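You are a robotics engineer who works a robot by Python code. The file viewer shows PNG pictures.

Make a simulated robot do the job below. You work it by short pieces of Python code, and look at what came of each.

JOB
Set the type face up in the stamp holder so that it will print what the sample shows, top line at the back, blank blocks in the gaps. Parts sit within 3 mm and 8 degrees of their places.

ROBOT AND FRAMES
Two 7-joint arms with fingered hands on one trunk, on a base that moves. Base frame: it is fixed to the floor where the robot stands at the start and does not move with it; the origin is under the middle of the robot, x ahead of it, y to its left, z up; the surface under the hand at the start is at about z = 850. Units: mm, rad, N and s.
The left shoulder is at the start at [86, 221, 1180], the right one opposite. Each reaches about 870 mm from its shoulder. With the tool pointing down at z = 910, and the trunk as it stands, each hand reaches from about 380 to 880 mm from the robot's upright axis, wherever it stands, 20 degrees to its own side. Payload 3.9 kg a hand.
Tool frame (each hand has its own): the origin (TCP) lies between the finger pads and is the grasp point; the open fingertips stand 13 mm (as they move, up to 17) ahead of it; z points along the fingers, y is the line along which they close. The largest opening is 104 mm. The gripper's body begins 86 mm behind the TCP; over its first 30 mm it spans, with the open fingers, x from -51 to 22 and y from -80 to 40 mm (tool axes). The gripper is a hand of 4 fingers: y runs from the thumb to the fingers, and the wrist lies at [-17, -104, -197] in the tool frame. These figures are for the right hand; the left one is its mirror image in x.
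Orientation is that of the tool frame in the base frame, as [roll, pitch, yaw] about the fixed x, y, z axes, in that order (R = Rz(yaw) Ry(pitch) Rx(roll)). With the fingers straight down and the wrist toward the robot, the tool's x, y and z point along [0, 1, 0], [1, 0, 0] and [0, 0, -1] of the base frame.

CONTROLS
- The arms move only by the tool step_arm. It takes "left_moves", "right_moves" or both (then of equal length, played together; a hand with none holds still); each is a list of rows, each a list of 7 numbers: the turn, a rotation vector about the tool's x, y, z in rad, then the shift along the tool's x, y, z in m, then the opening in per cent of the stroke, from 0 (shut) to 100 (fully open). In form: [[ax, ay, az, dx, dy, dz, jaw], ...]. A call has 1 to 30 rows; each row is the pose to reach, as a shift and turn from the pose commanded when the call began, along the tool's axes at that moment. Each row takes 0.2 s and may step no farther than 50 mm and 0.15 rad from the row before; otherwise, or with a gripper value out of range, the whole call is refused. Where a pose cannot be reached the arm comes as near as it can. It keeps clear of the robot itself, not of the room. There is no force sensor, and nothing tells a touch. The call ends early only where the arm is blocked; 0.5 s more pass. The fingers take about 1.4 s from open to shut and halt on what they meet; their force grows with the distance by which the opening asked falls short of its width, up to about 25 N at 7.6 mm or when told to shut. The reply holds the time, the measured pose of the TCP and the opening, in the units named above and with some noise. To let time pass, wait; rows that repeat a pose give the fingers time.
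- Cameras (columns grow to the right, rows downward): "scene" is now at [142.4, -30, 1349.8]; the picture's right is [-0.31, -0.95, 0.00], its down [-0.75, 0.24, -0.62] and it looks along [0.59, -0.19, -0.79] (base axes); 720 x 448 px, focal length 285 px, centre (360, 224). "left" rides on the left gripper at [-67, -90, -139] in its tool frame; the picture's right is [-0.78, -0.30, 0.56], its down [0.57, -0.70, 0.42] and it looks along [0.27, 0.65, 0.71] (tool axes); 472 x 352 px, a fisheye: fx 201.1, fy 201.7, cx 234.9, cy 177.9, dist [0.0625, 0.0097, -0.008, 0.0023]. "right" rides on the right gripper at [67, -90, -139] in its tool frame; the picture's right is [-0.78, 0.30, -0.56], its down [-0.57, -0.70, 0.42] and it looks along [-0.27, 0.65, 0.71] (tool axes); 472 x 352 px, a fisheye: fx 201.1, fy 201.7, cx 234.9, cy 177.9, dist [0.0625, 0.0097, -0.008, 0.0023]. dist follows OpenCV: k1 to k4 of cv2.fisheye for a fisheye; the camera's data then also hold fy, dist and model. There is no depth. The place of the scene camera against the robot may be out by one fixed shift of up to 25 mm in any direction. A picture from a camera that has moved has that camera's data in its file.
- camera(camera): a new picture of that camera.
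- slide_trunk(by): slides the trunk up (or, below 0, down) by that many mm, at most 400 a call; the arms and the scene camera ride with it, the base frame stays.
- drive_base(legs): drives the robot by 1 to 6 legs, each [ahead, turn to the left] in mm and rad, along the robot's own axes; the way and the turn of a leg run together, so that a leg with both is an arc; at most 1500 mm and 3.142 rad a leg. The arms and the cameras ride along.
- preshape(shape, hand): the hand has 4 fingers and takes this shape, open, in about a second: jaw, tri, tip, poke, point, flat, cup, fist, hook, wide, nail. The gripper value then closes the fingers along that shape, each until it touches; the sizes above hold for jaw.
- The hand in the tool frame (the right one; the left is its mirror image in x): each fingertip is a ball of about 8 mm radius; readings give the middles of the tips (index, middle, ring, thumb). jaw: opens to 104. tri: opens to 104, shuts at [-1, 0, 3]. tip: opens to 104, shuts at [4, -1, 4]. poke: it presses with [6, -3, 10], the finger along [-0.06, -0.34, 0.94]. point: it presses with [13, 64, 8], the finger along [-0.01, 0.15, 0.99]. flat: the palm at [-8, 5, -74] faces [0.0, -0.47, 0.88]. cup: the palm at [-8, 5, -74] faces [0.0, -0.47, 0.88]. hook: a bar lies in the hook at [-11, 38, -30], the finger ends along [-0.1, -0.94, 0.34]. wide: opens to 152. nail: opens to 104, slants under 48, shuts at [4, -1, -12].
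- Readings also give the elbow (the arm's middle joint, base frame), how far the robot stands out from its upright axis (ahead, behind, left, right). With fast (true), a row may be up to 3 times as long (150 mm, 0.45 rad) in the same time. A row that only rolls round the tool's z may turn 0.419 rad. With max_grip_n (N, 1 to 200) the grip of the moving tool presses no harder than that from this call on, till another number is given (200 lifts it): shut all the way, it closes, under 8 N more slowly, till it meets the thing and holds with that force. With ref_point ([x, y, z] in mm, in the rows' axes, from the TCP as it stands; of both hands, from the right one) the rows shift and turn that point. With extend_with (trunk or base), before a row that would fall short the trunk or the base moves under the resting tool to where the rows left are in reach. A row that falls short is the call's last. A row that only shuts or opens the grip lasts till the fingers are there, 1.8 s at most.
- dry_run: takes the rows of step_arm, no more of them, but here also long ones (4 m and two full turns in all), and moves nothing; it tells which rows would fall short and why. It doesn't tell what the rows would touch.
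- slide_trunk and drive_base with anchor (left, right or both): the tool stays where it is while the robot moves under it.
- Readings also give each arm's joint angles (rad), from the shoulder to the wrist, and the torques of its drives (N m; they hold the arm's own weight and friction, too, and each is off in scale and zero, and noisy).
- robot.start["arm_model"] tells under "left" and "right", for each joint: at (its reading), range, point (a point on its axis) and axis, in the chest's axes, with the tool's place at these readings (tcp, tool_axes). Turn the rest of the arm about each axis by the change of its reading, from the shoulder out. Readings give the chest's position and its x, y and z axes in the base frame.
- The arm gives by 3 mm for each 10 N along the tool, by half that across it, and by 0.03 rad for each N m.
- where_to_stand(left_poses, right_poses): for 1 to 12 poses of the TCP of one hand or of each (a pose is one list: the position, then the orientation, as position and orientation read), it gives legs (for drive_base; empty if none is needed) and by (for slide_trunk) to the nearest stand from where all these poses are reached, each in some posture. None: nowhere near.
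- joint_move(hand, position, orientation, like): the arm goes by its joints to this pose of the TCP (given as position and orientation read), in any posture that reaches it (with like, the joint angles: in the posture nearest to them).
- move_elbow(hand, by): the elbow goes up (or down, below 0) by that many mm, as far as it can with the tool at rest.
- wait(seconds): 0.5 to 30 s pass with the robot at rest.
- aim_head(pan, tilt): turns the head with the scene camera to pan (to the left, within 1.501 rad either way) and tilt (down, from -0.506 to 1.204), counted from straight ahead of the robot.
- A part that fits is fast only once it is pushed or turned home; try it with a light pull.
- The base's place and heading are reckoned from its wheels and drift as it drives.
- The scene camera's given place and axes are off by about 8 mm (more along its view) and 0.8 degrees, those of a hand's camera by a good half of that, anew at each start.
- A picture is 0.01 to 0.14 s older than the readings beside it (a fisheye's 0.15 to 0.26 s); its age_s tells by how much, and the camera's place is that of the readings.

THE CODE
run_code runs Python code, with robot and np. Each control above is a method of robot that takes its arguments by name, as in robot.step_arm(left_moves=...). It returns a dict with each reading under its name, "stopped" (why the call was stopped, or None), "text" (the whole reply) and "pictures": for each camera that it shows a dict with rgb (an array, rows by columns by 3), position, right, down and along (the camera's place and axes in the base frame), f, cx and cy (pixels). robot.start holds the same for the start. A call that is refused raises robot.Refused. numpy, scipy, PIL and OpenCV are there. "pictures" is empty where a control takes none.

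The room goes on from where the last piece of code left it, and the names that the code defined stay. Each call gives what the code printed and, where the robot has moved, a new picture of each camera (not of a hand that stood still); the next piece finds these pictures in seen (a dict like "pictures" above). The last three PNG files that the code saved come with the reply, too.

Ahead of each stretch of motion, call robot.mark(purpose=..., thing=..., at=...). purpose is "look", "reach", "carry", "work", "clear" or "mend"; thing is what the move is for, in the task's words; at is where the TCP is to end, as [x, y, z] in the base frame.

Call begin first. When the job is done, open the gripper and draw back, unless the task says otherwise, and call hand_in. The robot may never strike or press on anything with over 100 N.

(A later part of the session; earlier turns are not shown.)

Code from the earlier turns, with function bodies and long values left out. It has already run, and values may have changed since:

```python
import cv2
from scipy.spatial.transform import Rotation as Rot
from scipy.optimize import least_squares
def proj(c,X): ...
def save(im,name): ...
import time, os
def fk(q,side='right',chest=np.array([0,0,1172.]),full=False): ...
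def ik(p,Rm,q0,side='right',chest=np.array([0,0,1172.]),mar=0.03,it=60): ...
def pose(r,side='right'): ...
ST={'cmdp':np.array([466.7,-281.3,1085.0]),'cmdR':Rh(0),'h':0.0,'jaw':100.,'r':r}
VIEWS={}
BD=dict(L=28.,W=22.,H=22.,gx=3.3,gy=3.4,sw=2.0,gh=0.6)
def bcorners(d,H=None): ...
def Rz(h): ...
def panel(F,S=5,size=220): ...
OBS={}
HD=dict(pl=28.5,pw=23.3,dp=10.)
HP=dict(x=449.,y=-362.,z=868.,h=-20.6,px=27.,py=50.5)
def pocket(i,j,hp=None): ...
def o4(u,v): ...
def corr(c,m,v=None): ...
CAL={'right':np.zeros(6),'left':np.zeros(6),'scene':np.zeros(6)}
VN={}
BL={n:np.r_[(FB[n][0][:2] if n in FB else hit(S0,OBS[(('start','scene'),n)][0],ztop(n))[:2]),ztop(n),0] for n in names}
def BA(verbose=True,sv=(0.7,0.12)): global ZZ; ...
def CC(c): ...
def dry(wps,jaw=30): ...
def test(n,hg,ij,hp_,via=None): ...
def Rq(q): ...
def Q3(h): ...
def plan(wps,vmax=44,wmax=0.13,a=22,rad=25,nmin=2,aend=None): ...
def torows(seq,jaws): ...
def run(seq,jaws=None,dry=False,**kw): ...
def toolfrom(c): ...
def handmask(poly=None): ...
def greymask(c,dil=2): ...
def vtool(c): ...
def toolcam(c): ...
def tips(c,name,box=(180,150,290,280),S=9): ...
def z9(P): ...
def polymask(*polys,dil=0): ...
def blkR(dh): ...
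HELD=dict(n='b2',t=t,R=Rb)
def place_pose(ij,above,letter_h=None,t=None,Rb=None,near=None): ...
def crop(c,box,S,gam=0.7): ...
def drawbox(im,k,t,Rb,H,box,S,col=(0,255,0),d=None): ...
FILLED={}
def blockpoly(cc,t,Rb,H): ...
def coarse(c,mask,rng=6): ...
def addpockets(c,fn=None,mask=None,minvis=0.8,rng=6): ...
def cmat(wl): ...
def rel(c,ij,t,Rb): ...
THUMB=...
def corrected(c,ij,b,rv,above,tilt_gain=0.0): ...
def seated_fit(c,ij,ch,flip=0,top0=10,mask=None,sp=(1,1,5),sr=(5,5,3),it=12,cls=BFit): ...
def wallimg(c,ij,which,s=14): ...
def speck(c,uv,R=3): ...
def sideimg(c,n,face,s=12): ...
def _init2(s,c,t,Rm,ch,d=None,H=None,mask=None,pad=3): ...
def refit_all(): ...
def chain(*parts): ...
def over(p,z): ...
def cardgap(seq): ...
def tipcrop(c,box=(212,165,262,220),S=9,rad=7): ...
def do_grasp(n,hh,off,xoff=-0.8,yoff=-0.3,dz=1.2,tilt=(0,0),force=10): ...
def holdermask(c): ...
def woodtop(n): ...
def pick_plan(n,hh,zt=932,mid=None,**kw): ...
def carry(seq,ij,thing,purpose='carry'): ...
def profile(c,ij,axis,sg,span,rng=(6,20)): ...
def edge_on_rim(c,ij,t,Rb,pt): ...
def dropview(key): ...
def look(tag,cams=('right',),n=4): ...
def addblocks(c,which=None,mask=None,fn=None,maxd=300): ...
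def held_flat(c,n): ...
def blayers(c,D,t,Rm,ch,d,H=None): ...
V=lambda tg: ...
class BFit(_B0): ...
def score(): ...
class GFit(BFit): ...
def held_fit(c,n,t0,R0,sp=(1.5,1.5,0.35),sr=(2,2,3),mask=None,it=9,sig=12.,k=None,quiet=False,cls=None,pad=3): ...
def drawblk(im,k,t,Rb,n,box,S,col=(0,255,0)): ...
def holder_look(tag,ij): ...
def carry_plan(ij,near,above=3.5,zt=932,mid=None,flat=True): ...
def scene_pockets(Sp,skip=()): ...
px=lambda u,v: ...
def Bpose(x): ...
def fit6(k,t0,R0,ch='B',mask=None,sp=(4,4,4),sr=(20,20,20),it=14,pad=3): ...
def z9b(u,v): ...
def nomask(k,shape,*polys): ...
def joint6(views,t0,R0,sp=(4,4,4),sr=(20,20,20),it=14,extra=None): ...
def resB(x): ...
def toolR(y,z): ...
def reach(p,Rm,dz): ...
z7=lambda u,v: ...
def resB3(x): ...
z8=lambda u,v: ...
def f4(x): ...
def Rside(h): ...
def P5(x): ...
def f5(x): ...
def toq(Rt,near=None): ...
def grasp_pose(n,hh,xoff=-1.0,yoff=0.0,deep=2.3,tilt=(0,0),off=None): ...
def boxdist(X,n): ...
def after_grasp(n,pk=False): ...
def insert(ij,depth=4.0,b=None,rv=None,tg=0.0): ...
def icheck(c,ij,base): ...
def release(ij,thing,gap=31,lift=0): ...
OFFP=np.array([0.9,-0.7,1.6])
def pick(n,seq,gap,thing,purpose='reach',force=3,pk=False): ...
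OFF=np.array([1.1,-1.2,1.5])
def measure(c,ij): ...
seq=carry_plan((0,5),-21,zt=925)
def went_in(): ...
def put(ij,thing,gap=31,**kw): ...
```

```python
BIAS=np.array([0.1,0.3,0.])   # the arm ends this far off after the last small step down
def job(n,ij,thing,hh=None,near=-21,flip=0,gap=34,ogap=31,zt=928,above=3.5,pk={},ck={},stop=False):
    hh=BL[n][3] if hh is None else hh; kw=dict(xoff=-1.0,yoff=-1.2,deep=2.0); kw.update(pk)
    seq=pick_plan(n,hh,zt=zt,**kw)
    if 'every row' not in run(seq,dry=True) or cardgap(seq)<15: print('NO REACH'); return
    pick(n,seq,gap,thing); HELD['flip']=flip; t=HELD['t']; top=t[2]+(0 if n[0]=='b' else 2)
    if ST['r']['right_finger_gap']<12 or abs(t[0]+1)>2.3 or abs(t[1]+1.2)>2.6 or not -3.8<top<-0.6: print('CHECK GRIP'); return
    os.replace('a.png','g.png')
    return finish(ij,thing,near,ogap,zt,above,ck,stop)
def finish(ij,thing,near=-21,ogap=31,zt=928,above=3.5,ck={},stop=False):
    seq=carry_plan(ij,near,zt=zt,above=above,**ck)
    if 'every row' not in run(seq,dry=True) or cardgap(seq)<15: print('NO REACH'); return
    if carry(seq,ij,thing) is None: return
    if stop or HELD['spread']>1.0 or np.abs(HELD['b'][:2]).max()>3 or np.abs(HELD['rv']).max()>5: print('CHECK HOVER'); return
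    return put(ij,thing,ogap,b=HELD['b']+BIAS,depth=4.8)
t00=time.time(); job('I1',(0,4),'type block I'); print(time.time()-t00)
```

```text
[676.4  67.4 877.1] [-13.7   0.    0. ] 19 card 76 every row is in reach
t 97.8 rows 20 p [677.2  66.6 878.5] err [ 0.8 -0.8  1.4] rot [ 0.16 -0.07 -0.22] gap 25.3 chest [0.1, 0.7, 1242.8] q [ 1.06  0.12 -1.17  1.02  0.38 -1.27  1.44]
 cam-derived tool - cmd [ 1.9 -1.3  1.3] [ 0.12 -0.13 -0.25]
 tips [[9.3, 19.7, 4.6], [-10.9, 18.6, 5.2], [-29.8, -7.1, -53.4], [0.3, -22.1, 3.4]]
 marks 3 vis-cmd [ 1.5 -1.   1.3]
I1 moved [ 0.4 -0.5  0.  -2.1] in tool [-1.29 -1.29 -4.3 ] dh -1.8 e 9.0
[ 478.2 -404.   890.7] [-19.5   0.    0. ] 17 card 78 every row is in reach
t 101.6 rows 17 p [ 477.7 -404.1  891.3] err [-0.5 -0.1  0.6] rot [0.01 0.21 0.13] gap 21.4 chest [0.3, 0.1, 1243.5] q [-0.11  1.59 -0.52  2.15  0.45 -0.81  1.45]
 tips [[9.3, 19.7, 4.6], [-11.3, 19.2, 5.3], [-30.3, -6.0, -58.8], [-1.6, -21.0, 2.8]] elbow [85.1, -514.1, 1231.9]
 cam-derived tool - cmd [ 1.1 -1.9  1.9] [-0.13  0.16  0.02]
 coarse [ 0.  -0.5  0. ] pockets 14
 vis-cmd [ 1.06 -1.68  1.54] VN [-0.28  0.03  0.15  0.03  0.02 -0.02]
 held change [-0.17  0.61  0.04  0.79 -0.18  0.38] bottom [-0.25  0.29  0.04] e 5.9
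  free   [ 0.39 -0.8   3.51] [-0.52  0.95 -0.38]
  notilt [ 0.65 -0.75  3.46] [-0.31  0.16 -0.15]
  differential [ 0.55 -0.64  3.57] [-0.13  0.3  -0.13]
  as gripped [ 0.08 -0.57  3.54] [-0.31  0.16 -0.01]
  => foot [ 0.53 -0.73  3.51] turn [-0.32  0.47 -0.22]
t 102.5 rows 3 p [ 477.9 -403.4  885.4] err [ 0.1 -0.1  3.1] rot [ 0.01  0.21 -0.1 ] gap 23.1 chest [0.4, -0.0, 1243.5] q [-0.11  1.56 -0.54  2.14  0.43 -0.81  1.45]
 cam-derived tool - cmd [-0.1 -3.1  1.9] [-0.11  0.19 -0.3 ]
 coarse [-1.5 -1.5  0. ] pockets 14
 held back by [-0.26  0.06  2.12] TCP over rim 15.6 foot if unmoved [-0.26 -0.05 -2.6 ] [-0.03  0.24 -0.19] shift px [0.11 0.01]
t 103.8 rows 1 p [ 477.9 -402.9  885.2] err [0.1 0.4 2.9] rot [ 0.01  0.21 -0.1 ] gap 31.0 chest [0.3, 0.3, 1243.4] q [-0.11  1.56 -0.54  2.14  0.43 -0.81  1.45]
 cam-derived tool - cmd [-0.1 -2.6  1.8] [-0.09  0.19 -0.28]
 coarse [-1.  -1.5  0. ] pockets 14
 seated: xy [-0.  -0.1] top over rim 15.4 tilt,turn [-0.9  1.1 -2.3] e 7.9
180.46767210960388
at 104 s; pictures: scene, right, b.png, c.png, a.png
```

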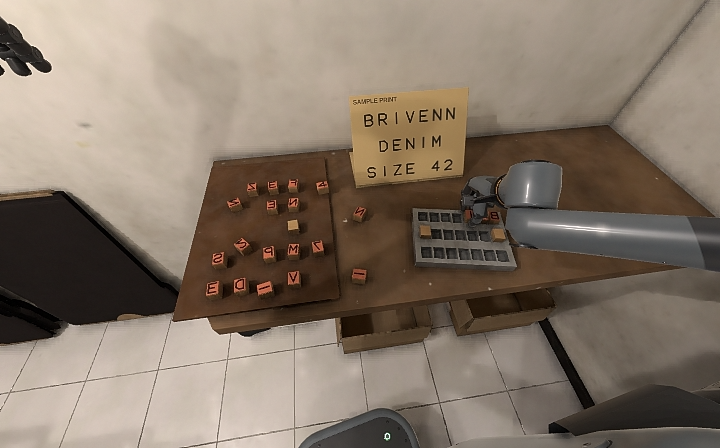

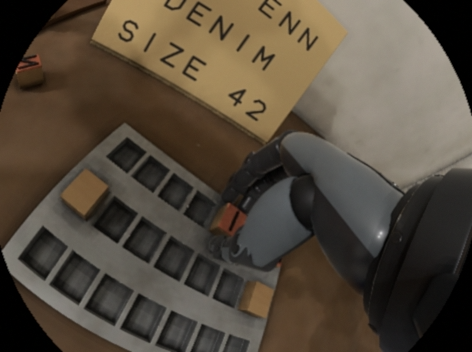

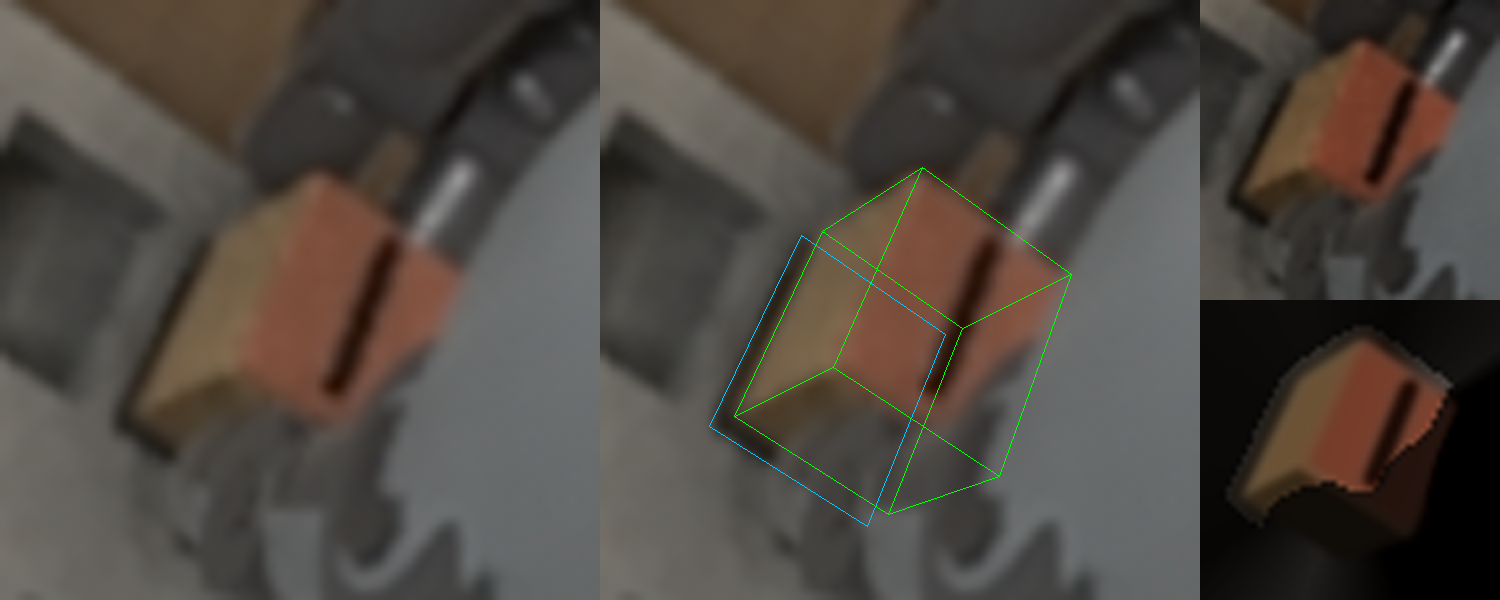

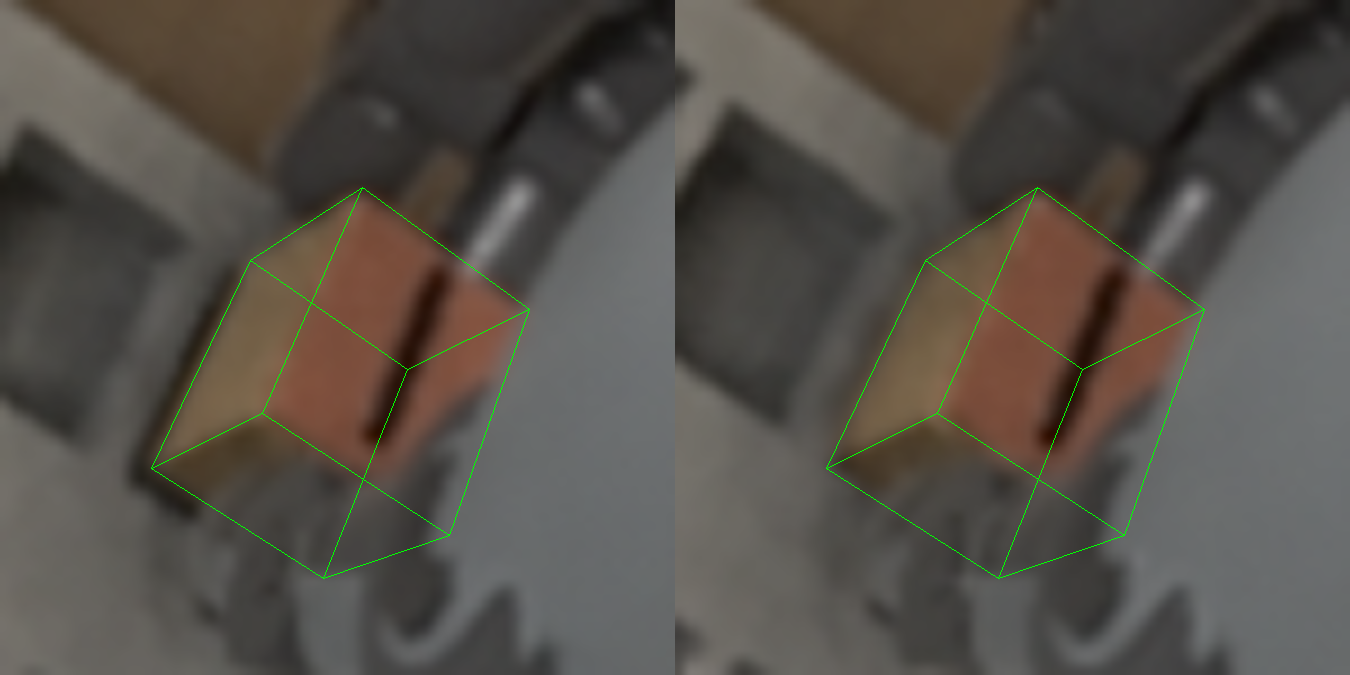

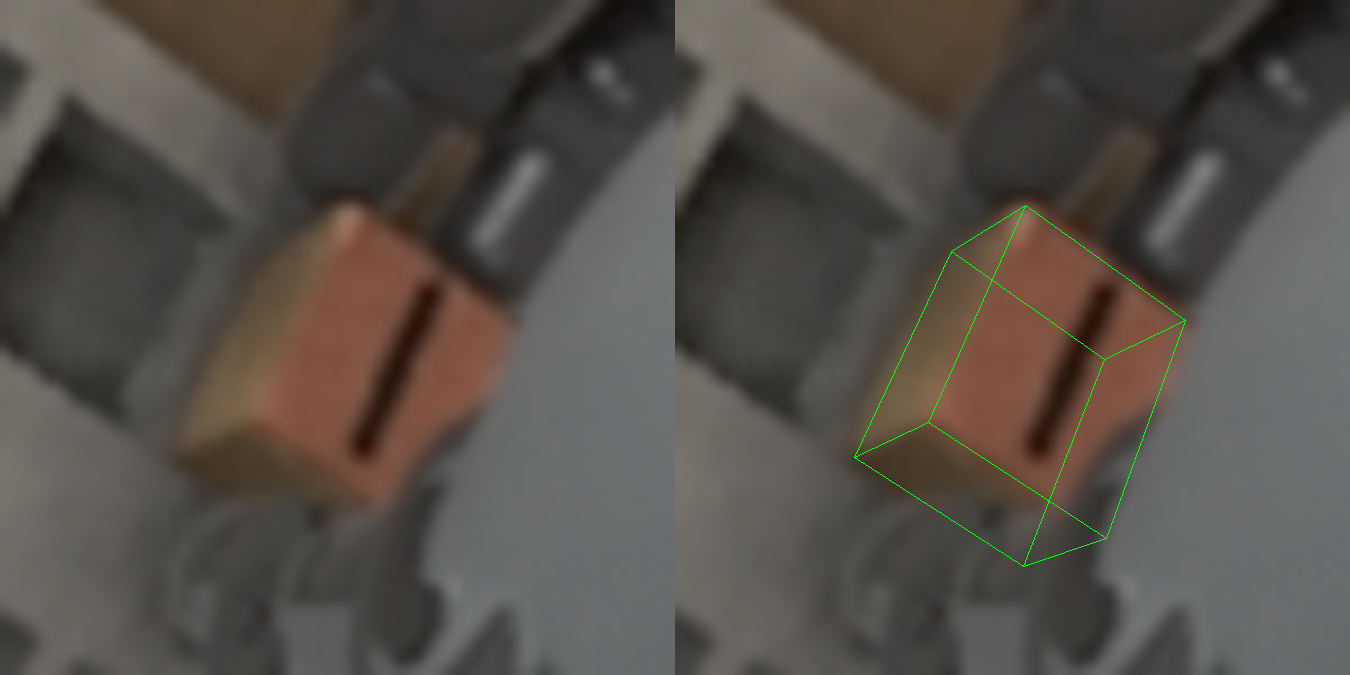

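```python
import inspect
BAfull=BA
LM={}   # extra fixed landmarks (seated blocks): name -> xyz
def lmpos(n): return pocket(*n) if isinstance(n,tuple) else (LM[n] if n in LM else BL[n][:3])
def BAview(v,sv=(0.7,0.12)):
    ob=[(k[1],OBS[k][0]) for k in OBS if k[0]==v]
    if not ob: VN[v]=np.zeros(6); return
    P=np.array([lmpos(n) for n,_ in ob]); U=np.array([u for _,u in ob])
    def fun(x):
        e=(proj(corr(VIEWS[v],CAL[v[1]],x),P)-U)/0.25; return np.r_[(e/(1+(e/2.5)**2)**0.25).ravel(),x/np.repeat(sv,3)]
    s=least_squares(fun,np.zeros(6),method='lm'); VN[v]=s.x; e=proj(corr(VIEWS[v],CAL[v[1]],s.x),P)-U; return float(np.sqrt((e**2).mean())),len(ob)
def BA(verbose=True):
    v=list(VIEWS)[-1]; print(' view',v[0],BAview(v))
print(list(VIEWS)[-3:])
v=list(VIEWS)[-1]; old=VN[v].copy(); BA(); print(old.round(2),VN[v].round(2))
print(OFF,OFFP,BIAS)
seq=pick_plan('N1',12.3,zt=928,xoff=-1.0,yoff=-1.2,deep=2.0)
```

```text
[('p_I1#25', 'right'), ('i_I1#26', 'right'), ('o_I1#27', 'right')]
 view o_I1#27 (0.08885789318423257, 14)
[-0.86 -1.11 -0.13 -0.07  0.07 -0.03] [-0.86 -1.11 -0.13 -0.07  0.07 -0.03]
[ 1.1 -1.2  1.5] [ 0.9 -0.7  1.6] [0.1 0.3 0. ]
[692.1 120.9 877.1] [12.3  0.   0. ] 20 card 80 every row is in reach
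at 104 s; pictures: scene
```

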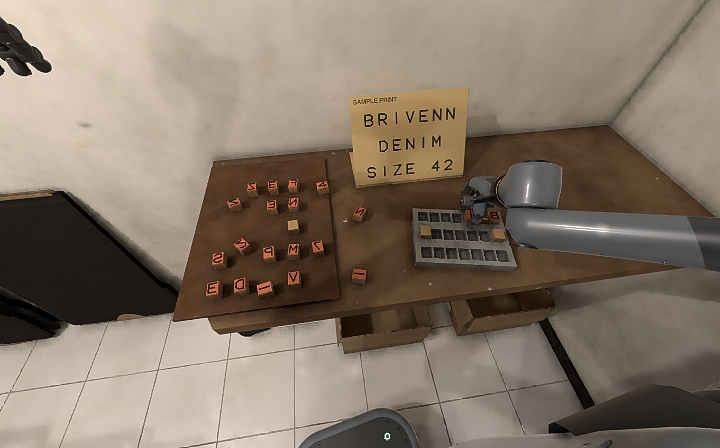

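```python
c=pick('N1',seq,31,'type N',force=3); print(ST['r']['right_finger_gap'], HELD['t'])
```

```text
t 109.3 rows 21 p [691.5 120.2 878.2] err [-0.6 -0.7  1.1] rot [-0.04  0.2  -0.03] gap 17.4 chest [0.7, -0.9, 1241.3] q [ 1.13  0.04 -1.17  0.83  0.55 -0.96  0.98]
 cam-derived tool - cmd [0.9 0.6 2.2] [-0.01  0.15 -0.22]
 tips [[7.7, 16.8, 4.6], [-11.3, 15.8, 4.1], [-28.9, -7.0, -55.9], [0.0, -18.9, 2.8]]
 view g_N1#28 (0.13487649542464497, 3)
 marks 3 vis-cmd [0.8 0.5 1.6]
N1 moved [-1.   0.5  0.  -1.6] in tool [-1.52 -2.22 -3.99] dh 88.7 e 10.6
17.4 [-1.51508063 -2.22277317 -3.9947747 ]
at 109 s; pictures: scene, right, a.png
```

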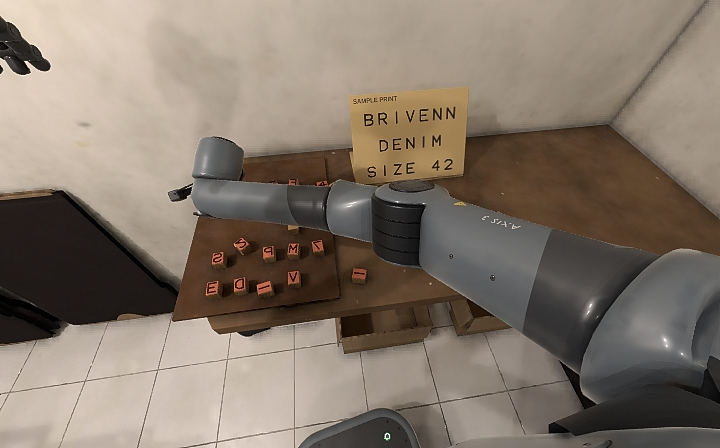

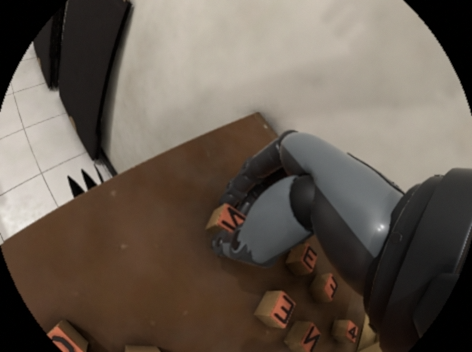

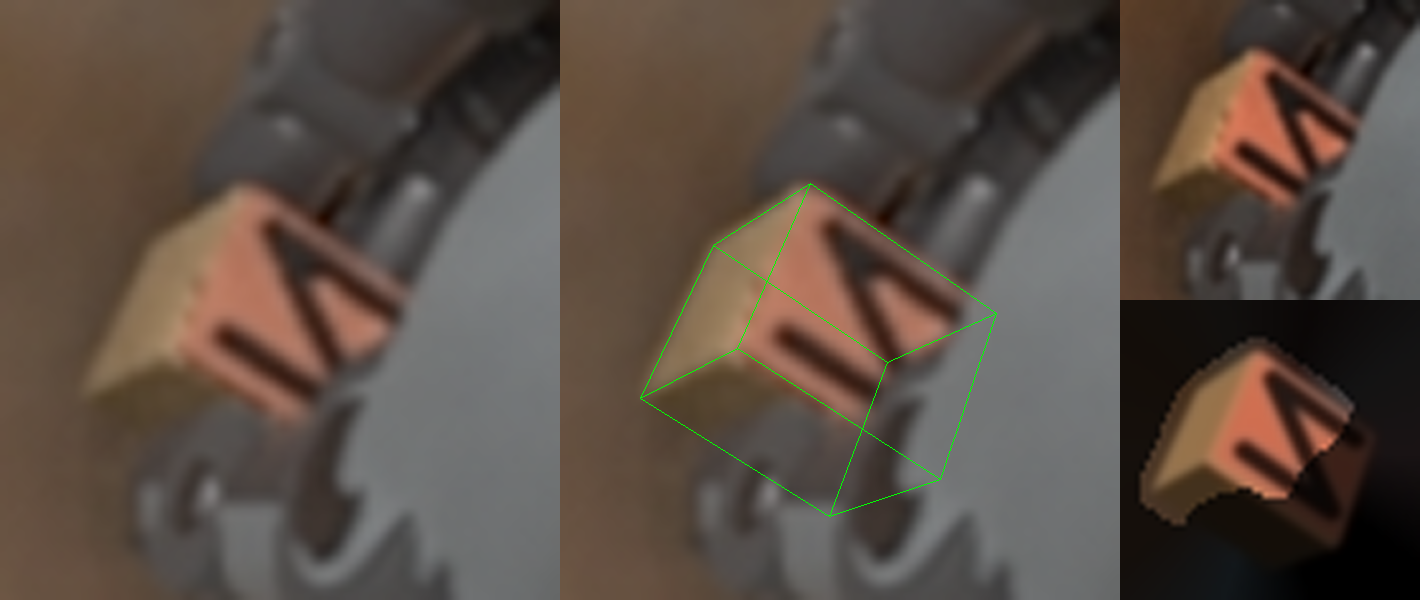

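```python
robot.mark(purpose='carry',thing='type N',at=(pocket(0,0)+[0,0,16]).round().tolist())
p0=ST['cmdp'].copy(); r=run([(p0+[0,0,3],ST['q']),(p0+[0,0,9],ST['q'])]); print(r['right_fingertips'])
c1=look('l_N1'); 
r=robot.wait(seconds=3); print(r['right_finger_gap'],r['right_fingertips'])
c2=look('l2_N1')
def shiftpx(c0,c,t=None,R=None):
    t=HELD['t'] if t is None else t; R=HELD['R'] if R is None else R
    k=toolcam(c); T_,_=bcorners(BD); m=polymask(proj(k,T_@R.T+t),dil=1)&~polymask(THUMB); box=(200,190,260,245); sl=np.s_[box[1]:box[3],box[0]:box[2]]
    g=lambda q:cv2.GaussianBlur((q['rgb'][...,0]*1.5-q['rgb'][...,2])[sl].astype(np.float32),(0,0),0.6)
    return cv2.findTransformECC(g(c0),g(c),np.eye(2,3,dtype=np.float32),cv2.MOTION_TRANSLATION,(3,50,1e-4),m[sl].astype(np.uint8),1)[1][:,2]
print(shiftpx(HELD['cg'],c1),shiftpx(c1,c2))
box=(195,180,265,255); save(np.hstack([drawblk(crop(q,box,7),toolcam(q),HELD['t'],HELD['R'],'N1',box,7) for q in (HELD['cg'],c1,c2)]),'a.png')
for q in (HELD['cg'],c1,c2): held_fit(q,'N1',HELD['t'],HELD['R'],cls=BFit)
```

```text
t 110.1 rows 2 p [691.9 120.8 887.3] err [-0.2 -0.1  1.2] rot [-0.04  0.2  -0.03] gap 17.8 chest [0.7, -1.0, 1241.3] q [ 1.13  0.05 -1.16  0.86  0.55 -0.98  0.98]
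[[7.3, 16.0, 3.4], [-11.0, 15.4, 2.9], [-30.0, -7.1, -59.1], [-0.5, -20.9, 3.6]]
 cam-derived tool - cmd [ 0.6 -0.4  0.4] [-0.04  0.17 -0.2 ]
17.8 [[7.3, 16.0, 3.4], [-11.0, 15.4, 2.9], [-30.0, -7.1, -59.1], [-0.5, -20.9, 3.6]]
 cam-derived tool - cmd [0.7 0.1 0.6] [-0.02  0.17 -0.18]
[ 0.37399173 -1.1481402 ] [-0.00186688  0.00432877]
 held change [-0.1   0.12  0.2  -0.61  0.1  -0.01] bottom [-0.07  0.36  0.19] e 10.6
 held change [-0.25  1.26  0.19 -0.71  0.68  0.45] bottom [0.02 1.54 0.19] e 12.0
 held change [-0.25  1.25  0.17 -0.7   0.71  0.44] bottom [0.03 1.53 0.17] e 12.0
at 113 s; pictures: scene, right, a.png
```

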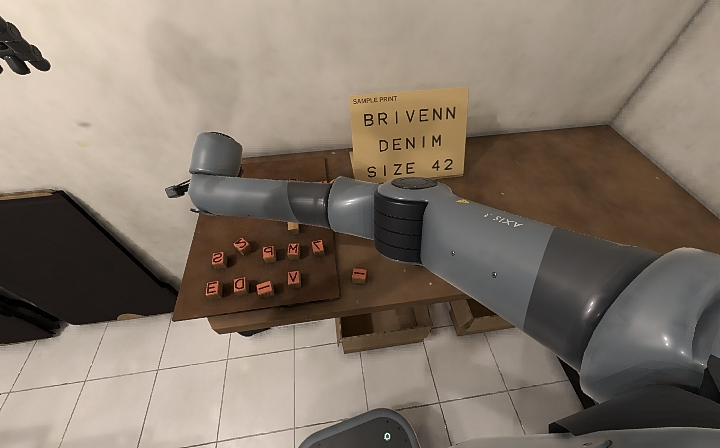

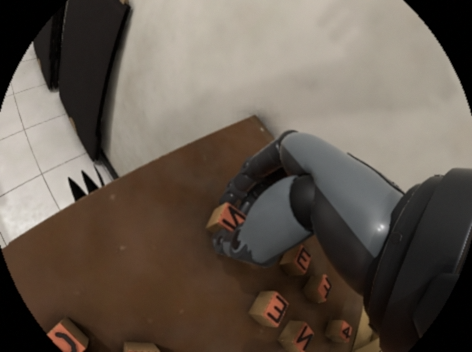

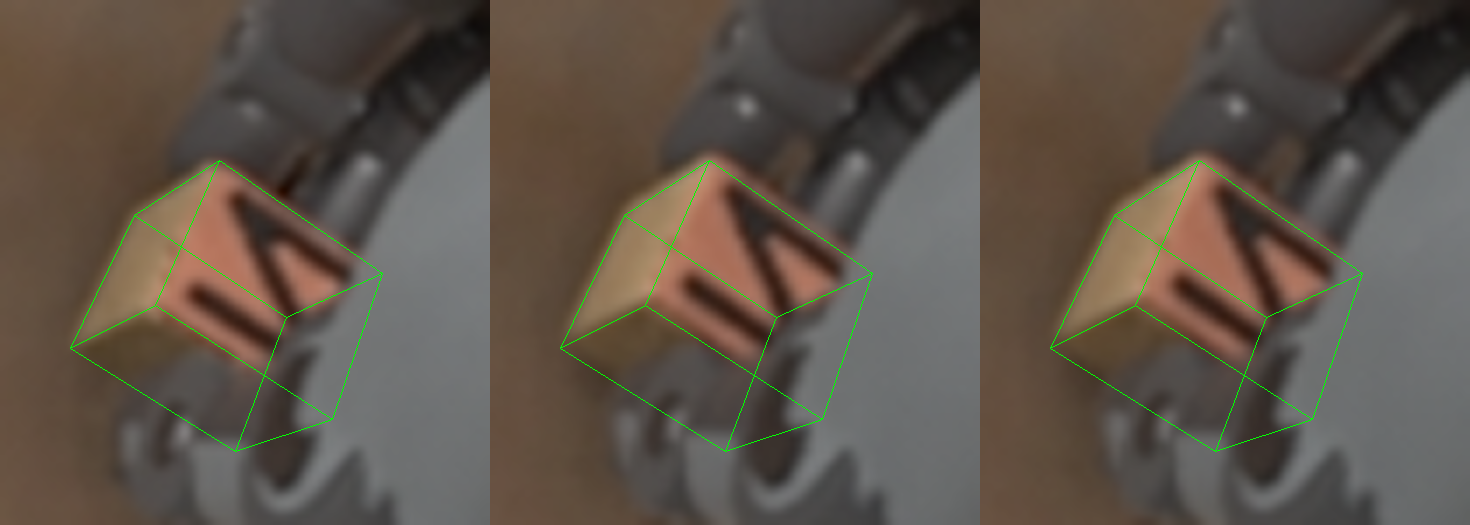

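```python
HELD['flip']=180
seq=carry_plan((0,0),69,zt=928,above=3.5)
for p,q in seq: print(p.round(0),q.round(0))
```

```text
[ 515.1 -301.7  890.9] [69.9  0.   0. ] 15 card 99 every row is in reach
[692. 121. 894.] [12.  0.  0.]
[691. 119. 918.] [13.  0.  0.]
[677.  86. 928.] [17.  0.  0.]
[660.  45. 927.] [23.  0.  0.]
[643.   5. 927.] [28.  0.  0.]
[627. -36. 927.] [34.  0.  0.]
[610. -76. 926.] [39.  0.  0.]
[ 593. -116.  926.] [45.  0.  0.]
[ 576. -157.  925.] [50.  0.  0.]
[ 559. -197.  925.] [56.  0.  0.]
[ 542. -238.  925.] [61.  0.  0.]
[ 526. -276.  924.] [66.  0.  0.]
[ 516. -300.  915.] [70.  0.  0.]
[ 515. -302.  897.] [70.  0.  0.]
[ 515. -302.  891.] [70.  0.  0.]
at 113 s; pictures: scene
```

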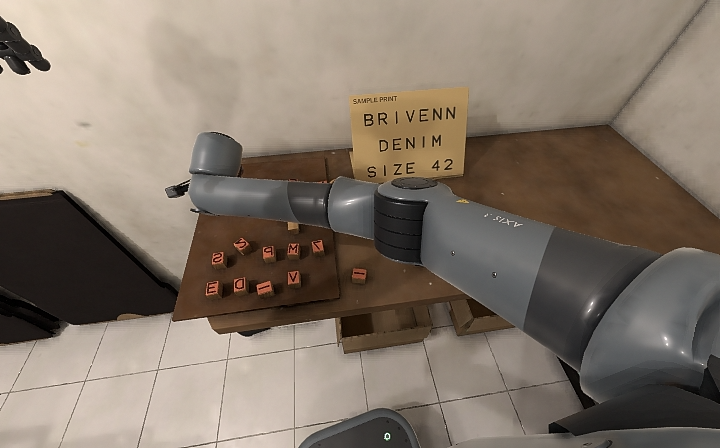

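```python
c=carry(seq,(0,0),'type N')
```

```text
t 116.6 rows 15 p [ 515.1 -301.3  892.1] err [0.  0.4 1.2] rot [-0.01  0.07 -0.24] gap 17.7 chest [-0.7, -0.3, 1244.6] q [ 0.5   1.38 -0.76  1.82  1.89 -0.89 -0.94]
 tips [[7.3, 16.0, 3.4], [-11.0, 15.4, 2.9], [-30.0, -7.1, -59.1], [-0.6, -18.6, 3.8]] elbow [172.2, -494.0, 1199.0]
 cam-derived tool - cmd [0.9 0.9 2. ] [ 0.06 -0.01 -0.27]
 coarse [-0.5  1.   0. ] pockets 11
 view p_N1#31 (0.13131321471493534, 11)
 vis-cmd [ 1.5  -0.15  1.88] VN [ 0.26  0.89 -0.09  0.1  -0.04  0.06]
 held change [-0.39  0.95 -0.03 -0.8   0.34  0.96] bottom [-0.26  1.26 -0.04] e 6.1
  free   [0.26 2.44 3.91] [ 0.97  0.18 -1.26]
  notilt [0.35 2.12 3.92] [ 0.18 -0.18 -1.38]
  differential [0.2  2.08 4.1 ] [ 0.36  0.07 -1.27]
  as gripped [0.03 1.17 3.88] [ 0.17 -0.18 -0.3 ]
  => foot [0.27 2.21 3.98] turn [ 0.5   0.02 -1.3 ]
at 117 s; pictures: scene, right, b.png
```

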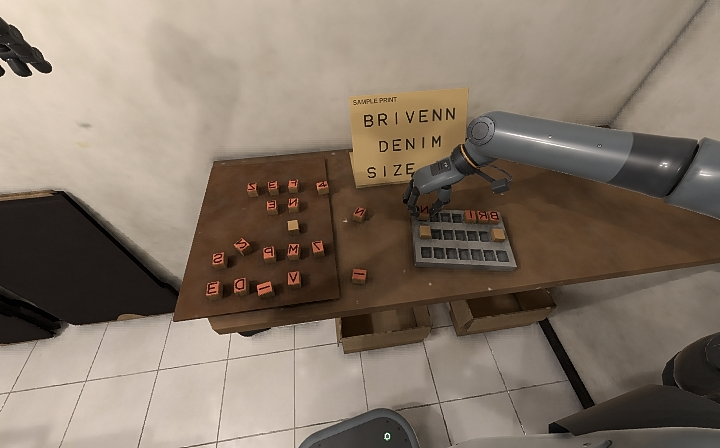

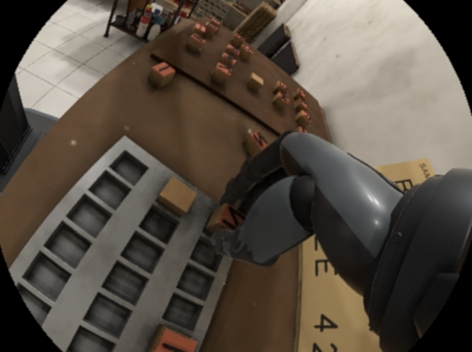

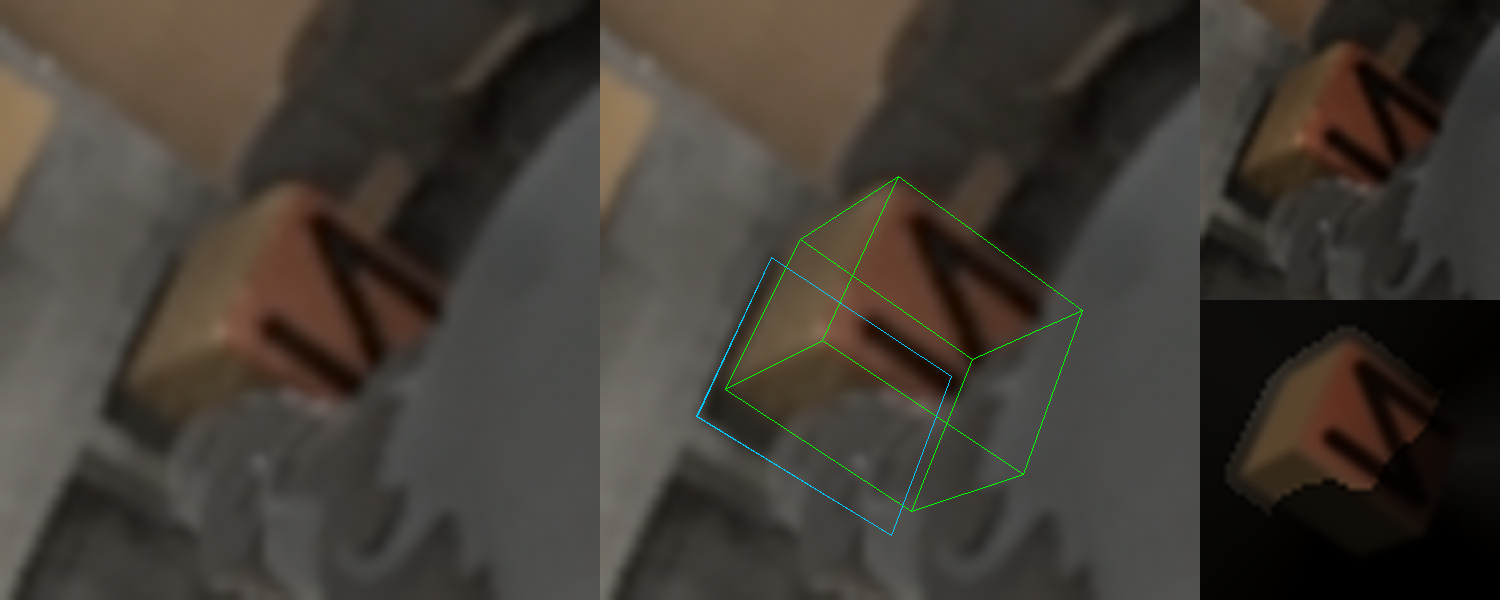

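```python
def bias(): return Rz(ST['h']-HP['h'])@BIAS
print(bias())
put((0,0),'type N',27,b=HELD['b']+bias(),depth=4.8)
```

```text
[-0.30218958  0.09317435  0.        ]
t 117.4 rows 3 p [ 515.6 -303.1  883.8] err [1.4 0.8 1.6] rot [0.1  0.02 0.13] gap 17.7 chest [-0.3, -0.2, 1244.6] q [ 0.5   1.36 -0.76  1.79  1.9  -0.91 -0.99]
 cam-derived tool - cmd [1.6 0.2 1.7] [ 0.26 -0.01 -0.04]
 coarse [0. 0. 0.] pockets 11
 view i_N1#32 (0.19686740099993702, 11)
 held back by [-0.05 -0.24  1.62] TCP over rim 15.2 foot if unmoved [ 0.15 -0.39 -3.06] [0.58 0.2  0.23] shift px [ 0.13 -0.04]
t 118.7 rows 1 p [ 514.6 -305.6  884.1] err [ 0.4 -1.7  1.9] rot [0.1  0.02 0.01] gap 26.1 chest [-0.7, -0.3, 1244.6] q [ 0.5   1.36 -0.75  1.79  1.9  -0.91 -0.99]
 cam-derived tool - cmd [ 1.1 -0.5  2.2] [ 0.09 -0.   -0.11]
 coarse [0.5 1.5 0. ] pockets 11
 view o_N1#33 (0.12237093648621981, 11)
 seated: xy [0.4 0.4] top over rim 14.0 tilt,turn [-0.4  0.1  0.7] e 6.1
at 119 s; pictures: scene, right, c.png, a.png
```

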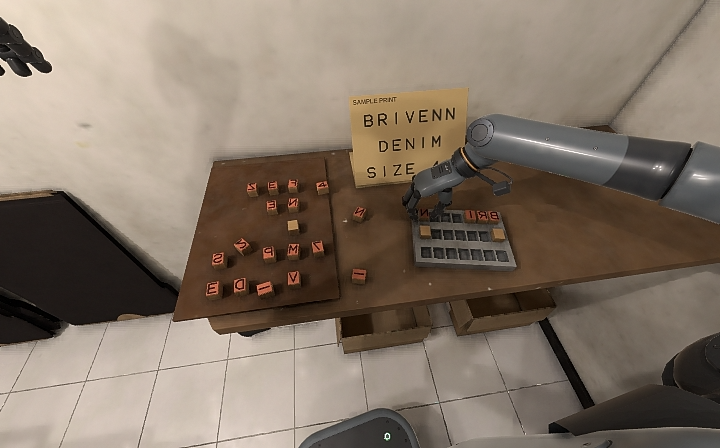

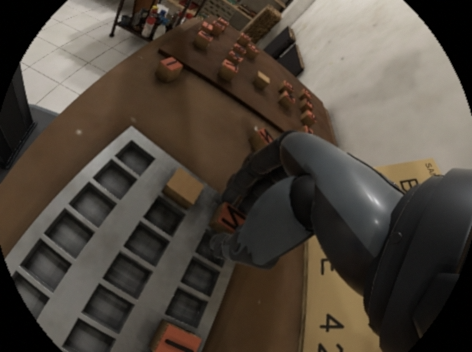

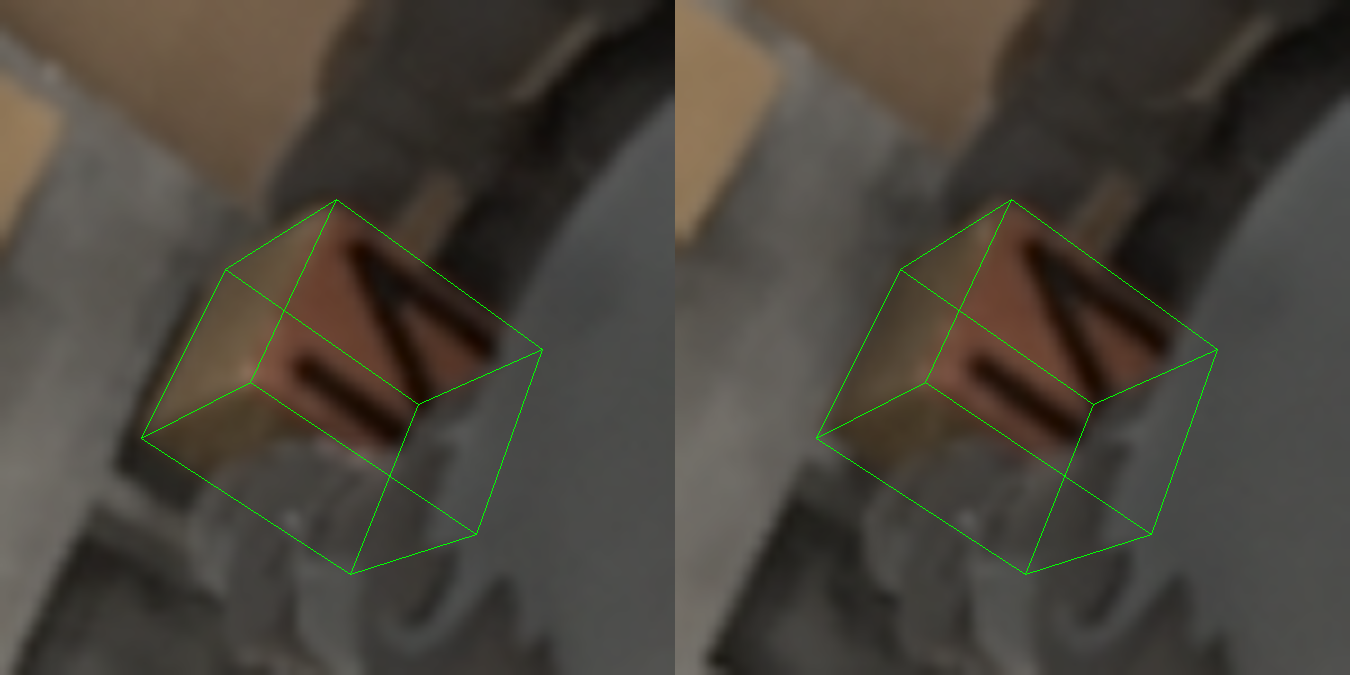

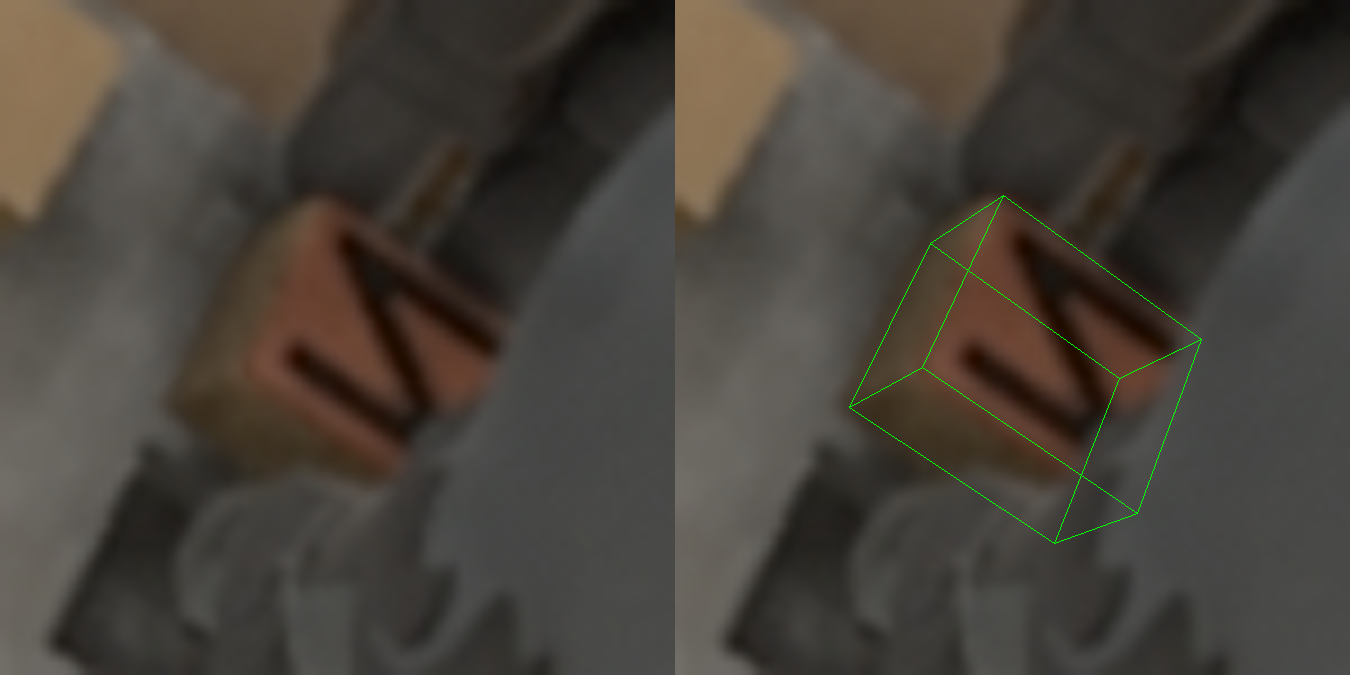

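```python
AM=robot.start['arm_model']['right']; print([np.round(j['range'],2).tolist() for j in AM['joints']] if 'joints' in AM else AM)
seq=pick_plan('E3',84.6,zt=928,xoff=-1.0,yoff=-1.2,deep=2.0)
g=seq[-1][0]; p=pocket(0,2)+[0,0,21]
test=[seq[4],seq[10],seq[-1]]+[(over(g,928),[84.6,0,0])]+[(over(g+(p-g)*s,928),[84.6+(-111.4-84.6)*s,0,0]) for s in np.linspace(0,1,13)[1:]]+[(p,[-111.4,0,0])]
print(run(test,dry=True))
```

```text
{'at': [0.36582, 0.79081, 0.1316, 2.46057, 0.84474, -2.00713, 0.64664], 'range': [[-1.15192, 2.96706], [-0.40143, 2.56563], [-2.56563, 2.56563], [0.03491, 2.51327], [-2.86234, 2.86234], [-2.00713, 2.00713], [-3.00197, 3.00197]], 'point': [[69.8, -153.5, 0.1], [77.1, -222.6, 1.4], [104.5, -282.8, -54.8], [195.3, -422.9, -173.1], [257.5, -376.1, -91.0], [362.1, -298.6, 110.4], [395.2, -298.6, 66.5]], 'axis': [[-0.0001, -0.9553, 0.2955], [-0.9337, -0.1057, -0.342], [0.3157, -0.6937, -0.6475], [-0.2898, -0.7202, 0.6303], [0.3235, 0.5461, 0.7727], [0.4812, -0.7981, 0.3625], [0.6017, -0.0001, -0.7988]], 'slides': [False, False, False, False, False, False, False], 'tcp': [466.5, -281.9, -86.2], 'tool_axes': [[0.0001, 1.0, 0.0], [1.0, -0.0001, -0.0002], [-0.0002, 0.0, -1.0]]}
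[470.9 171.7 877.1] [84.6  0.   0. ] 18 card 116 every row is in reach
right hand would fall short: row 16, 17 (row 16: joint 7 at its end (1 is at the shoulder); short by 4.0 mm and 0.541 rad; another posture of the arm reaches the last pose; with extend_with the robot looks for a place from which the rows are in reach)
at 119 s; pictures: scene
```

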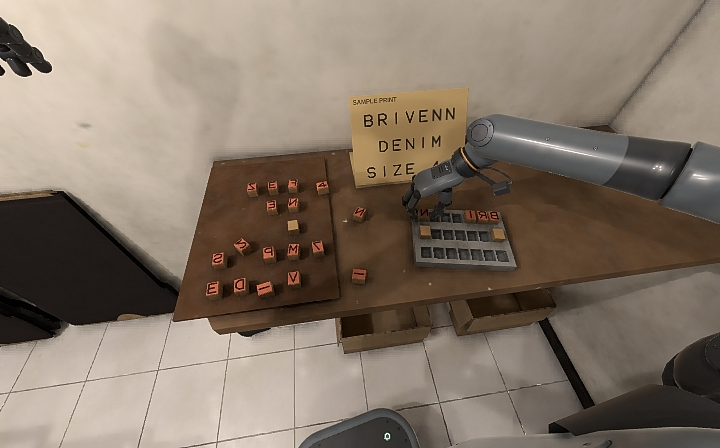

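```python
AM=robot.start['arm_model']
chest=np.array(ST['r']['chest position']); qn_=np.array(ST['r']['right_joint angles'])
print(fk(qn_,'right',chest)[0],ST['r']['right_position'] if 'right_position' in ST['r'] else pose(ST['r'])[0])
rng_=np.random.default_rng(0); rg=np.array(AM['right']['range'])
def sols(p,h,n=60,ch=None):
    out=[]
    for k in range(n):
        q,e=ik(np.array(p,float),Rq(Q3(h)),rng_.uniform(rg[:,0],rg[:,1]),chest=chest if ch is None else ch,mar=0.04,it=120)
        if e<2e-3:
            pts=fk(q,'right',chest if ch is None else ch,True)[2]; out.append(np.r_[q,pts[3]])
    return np.array(out)
for nm,p,h in [('(0,2) -111',pocket(0,2)+[0,0,16],-111.4),('(1,4) -111',pocket(1,4)+[0,0,16],-111.4),('E3 -95',BL['E3'][:3],-95.4),('E3 85',BL['E3'][:3],84.6),('E1 85',BL['E1'][:3],85),('E1 -95',BL['E1'][:3],-95)]:
    S_=sols(p,h); print(nm,len(S_))
    if len(S_):
        S_=S_[np.argsort(S_[:,6])]
        for s in S_[::max(1,len(S_)//7)]: print('   ',s[:7].round(2),s[7:].round(0))
```

```text
[ 514.07496314 -304.09611553  883.58610529] [514.6, -305.6, 884.1]
(0,2) -111 31
    [ 0.43 -0.35  0.57  1.85  1.96  1.8  -1.97] [ 200. -129. 1000.]
    [ 0.37 -0.25  0.47  1.84  2.06  1.89 -1.93] [ 194. -156.  989.]
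    [ 1.93 -0.36  2.51  1.83  0.89  0.76 -1.82] [ 321.  -41. 1281.]
    [ 0.71  1.06 -0.82  1.54 -2.32  1.96 -0.74] [ 243. -444. 1154.]
    [ 1.83  0.92 -2.52  1.49 -1.33  1.19 -0.55] [ 333. -351. 1352.]
    [ 1.56  1.11 -2.07  1.49 -1.63  1.44 -0.52] [ 308. -404. 1306.]
    [ 0.46 -0.32  0.44  1.5  -1.1  -1.8   1.53] [ 209. -132. 1003.]
    [ 0.81  1.15 -1.17  1.86  1.05 -1.9   2.83] [ 246. -452. 1179.]
(1,4) -111 30
    [ 0.23 -0.36  0.54  2.09  2.04  1.79 -2.08] [ 153. -132.  981.]
    [ 0.43  1.21 -0.61  1.79 -2.32  1.97 -0.73] [ 179. -479. 1154.]
    [ 0.82  1.37 -1.14  1.77 -2.06  1.76 -0.57] [ 211. -482. 1224.]
    [ 1.39  1.37 -1.87  1.76 -1.83  1.51 -0.48] [ 249. -459. 1295.]
    [ 0.27 -0.35  0.41  1.75 -1.09 -1.77  1.41] [ 164. -129.  985.]
    [ 0.24 -0.31  0.36  1.75 -1.04 -1.81  1.43] [ 159. -141.  980.]
    [ 0.42  1.24 -0.84  2.08  0.9  -1.97  2.79] [ 172. -482. 1156.]
    [ 1.04  1.43 -1.56  2.12  1.16 -1.68  2.96] [ 216. -481. 1255.]
E3 -95 0
E3 85 24
    [ 2.16 -0.1  -2.49  1.26 -2.14 -0.44 -1.73] [ 314.  -53. 1356.]
    [ 0.37 -0.36 -0.5   1.49  0.34 -1.49 -0.75] [ 180. -100. 1004.]
    [ 1.32  0.44 -1.58  1.65  1.3  -0.6   0.06] [ 370. -251. 1193.]
    [ 1.81  0.29 -2.25  1.54  0.48  0.12  1.36] [ 374. -176. 1311.]
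    [ 0.39 -0.36 -0.17  1.35 -2.82  1.48  2.06] [ 189. -108. 1004.]
    [ 0.53 -0.09 -0.44  1.3  -2.48  1.35  2.28] [ 237. -170. 1009.]
    [ 1.53  0.39 -1.88  1.3  -0.89  0.4   2.41] [ 379. -222. 1241.]
    [ 0.81  0.21 -0.86  1.26 -2.03  1.08  2.51] [ 304. -230. 1061.]
E1 85 0
E1 -95 0
at 119 s; pictures: none, as the robot has not moved
```

```python
for z in (928,915):
  for ij in ((0,2),(1,4)):
    p=pocket(*ij)+[0,0,21]
    test=[seq[4],seq[10],seq[-1]]+[(over(g,z),[84.6,0,0])]+[(over(g+(p-g)*s,z),[84.6+(-111.4-84.6)*s,0,0]) for s in np.linspace(0,1,23)[1:]]+[(p,[-111.4,0,0]),(p-[0,0,8],[-111.4,0,0])]
    print(z,ij,len(test),run(test,dry=True))
def window(p,h,ch,q0=np.array([0.81,1.15,-1.17,1.86,1.05,-1.9,2.83])):
    # best smallest joint margin on this wrist branch
    from scipy.optimize import minimize
    Rm=Rq(Q3(h))
    def con(x):
        pp,RR=fk(x[:7],'right',ch); return np.r_[(p-pp)/300,Rot.from_matrix(Rm@RR.T).as_rotvec()]
    s=minimize(lambda x:-x[7],np.r_[q0,0],constraints=[dict(type='eq',fun=con),dict(type='ineq',fun=lambda x:np.r_[x[:7]-rg[:,0]-x[7],rg[:,1]-x[:7]-x[7]])],method='SLSQP'); return s.x.round(2)
for dz in (0,50,100,150):
    for z in (886,928): print(dz,z,window(over(pocket(0,2),z),-111.4,chest+[0,0,dz]),window(over(pocket(1,4),z),-111.4,chest+[0,0,dz])[-1])
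```

```text
928 (0, 2) 28 right hand would fall short: row 26, 27, 28 (row 26: joint 7 at its end (1 is at the shoulder); short by 2.0 mm and 0.541 rad; another posture of the arm reaches the last pose; with extend_with the robot looks for a place from which the rows are in reach)
928 (1, 4) 28 right hand would fall short: row 26, 27, 28 (row 26: joint 7 at its end (1 is at the shoulder); short by 4.0 mm and 0.471 rad; another posture of the arm reaches the last pose; with extend_with the robot looks for a place from which the rows are in reach)
915 (0, 2) 28 right hand would fall short: row 26, 27, 28 (row 26: joint 7 at its end (1 is at the shoulder); short by 2.0 mm and 0.559 rad; another posture of the arm reaches the last pose; with extend_with the robot looks for a place from which the rows are in reach)
915 (1, 4) 28 right hand would fall short: row 26, 27, 28 (row 26: joint 7 at its end (1 is at the shoulder); short by 4.0 mm and 0.454 rad; another posture of the arm reaches the last pose; with extend_with the robot looks for a place from which the rows are in reach)
0 886 [ 0.87  1.17 -1.25  1.87  1.09 -1.86  2.86  0.15] 0.14
0 928 [ 1.01  1.25 -1.31  1.94  1.21 -1.88  2.87  0.13] 0.13
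50 886 [ 0.75  1.06 -1.2   1.76  0.96 -1.83  2.83  0.18] 0.17
50 928 [ 0.85  1.15 -1.24  1.85  1.07 -1.86  2.85  0.15] 0.14
100 886 [ 0.65  0.94 -1.15  1.61  0.83 -1.79  2.78  0.22] 0.21
100 928 [ 0.73  1.04 -1.19  1.73  0.94 -1.82  2.82  0.18] 0.17
150 886 [ 0.57  0.81 -1.1   1.44  0.7  -1.73  2.72  0.28] 0.26
150 928 [ 0.64  0.92 -1.15  1.59  0.81 -1.78  2.77  0.23] 0.22
at 119 s; pictures: scene
```

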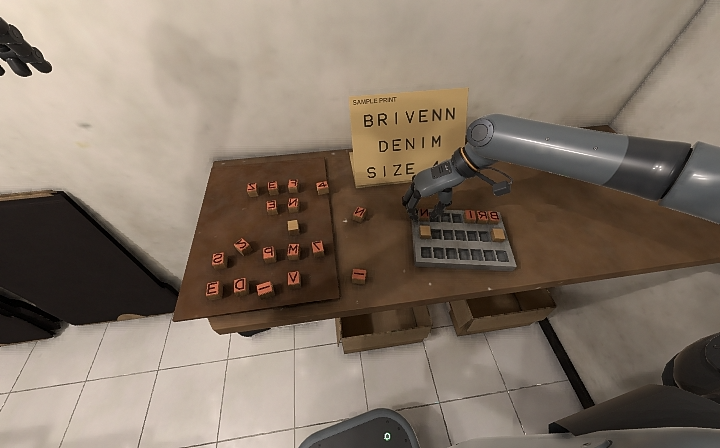

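```python
def torows(seq,jaws):
    out=[]; prev=np.zeros(3)
    for (p,q),j in zip(seq,jaws):
        v=Rot.from_matrix(ST['cmdR'].T@Rq(Q3(q))).as_rotvec(); a=np.linalg.norm(v)
        if a>1e-6:
            w=v*(a-2*np.pi)/a
            if np.linalg.norm(w-prev)<np.linalg.norm(v-prev) and np.linalg.norm(prev)>2: v=w
        prev=v; out.append([float(x) for x in np.r_[v,ST['cmdR'].T@(p-ST['cmdp'])/1000,j]])
    return out
for z in (928,915):
  for ij in ((0,2),(1,4)):
    p=pocket(*ij)+[0,0,21]
    test=[seq[4],seq[10],seq[-1]]+[(over(g,z),[84.6,0,0])]+[(over(g+(p-g)*s,z),[84.6+(-111.4-84.6)*s,0,0]) for s in np.linspace(0,1,22)[1:]]+[(p,[-111.4,0,0]),(p-[0,0,8],[-111.4,0,0]),(p-[0,0,8],[-115,0,0])]
    print(z,ij,len(test),run(test,dry=True),cardgap(test))
```

```text
928 (0, 2) 28 every row is in reach 107
928 (1, 4) 28 every row is in reach 158
915 (0, 2) 28 every row is in reach 107
915 (1, 4) 28 every row is in reach 158
at 119 s; pictures: scene
```

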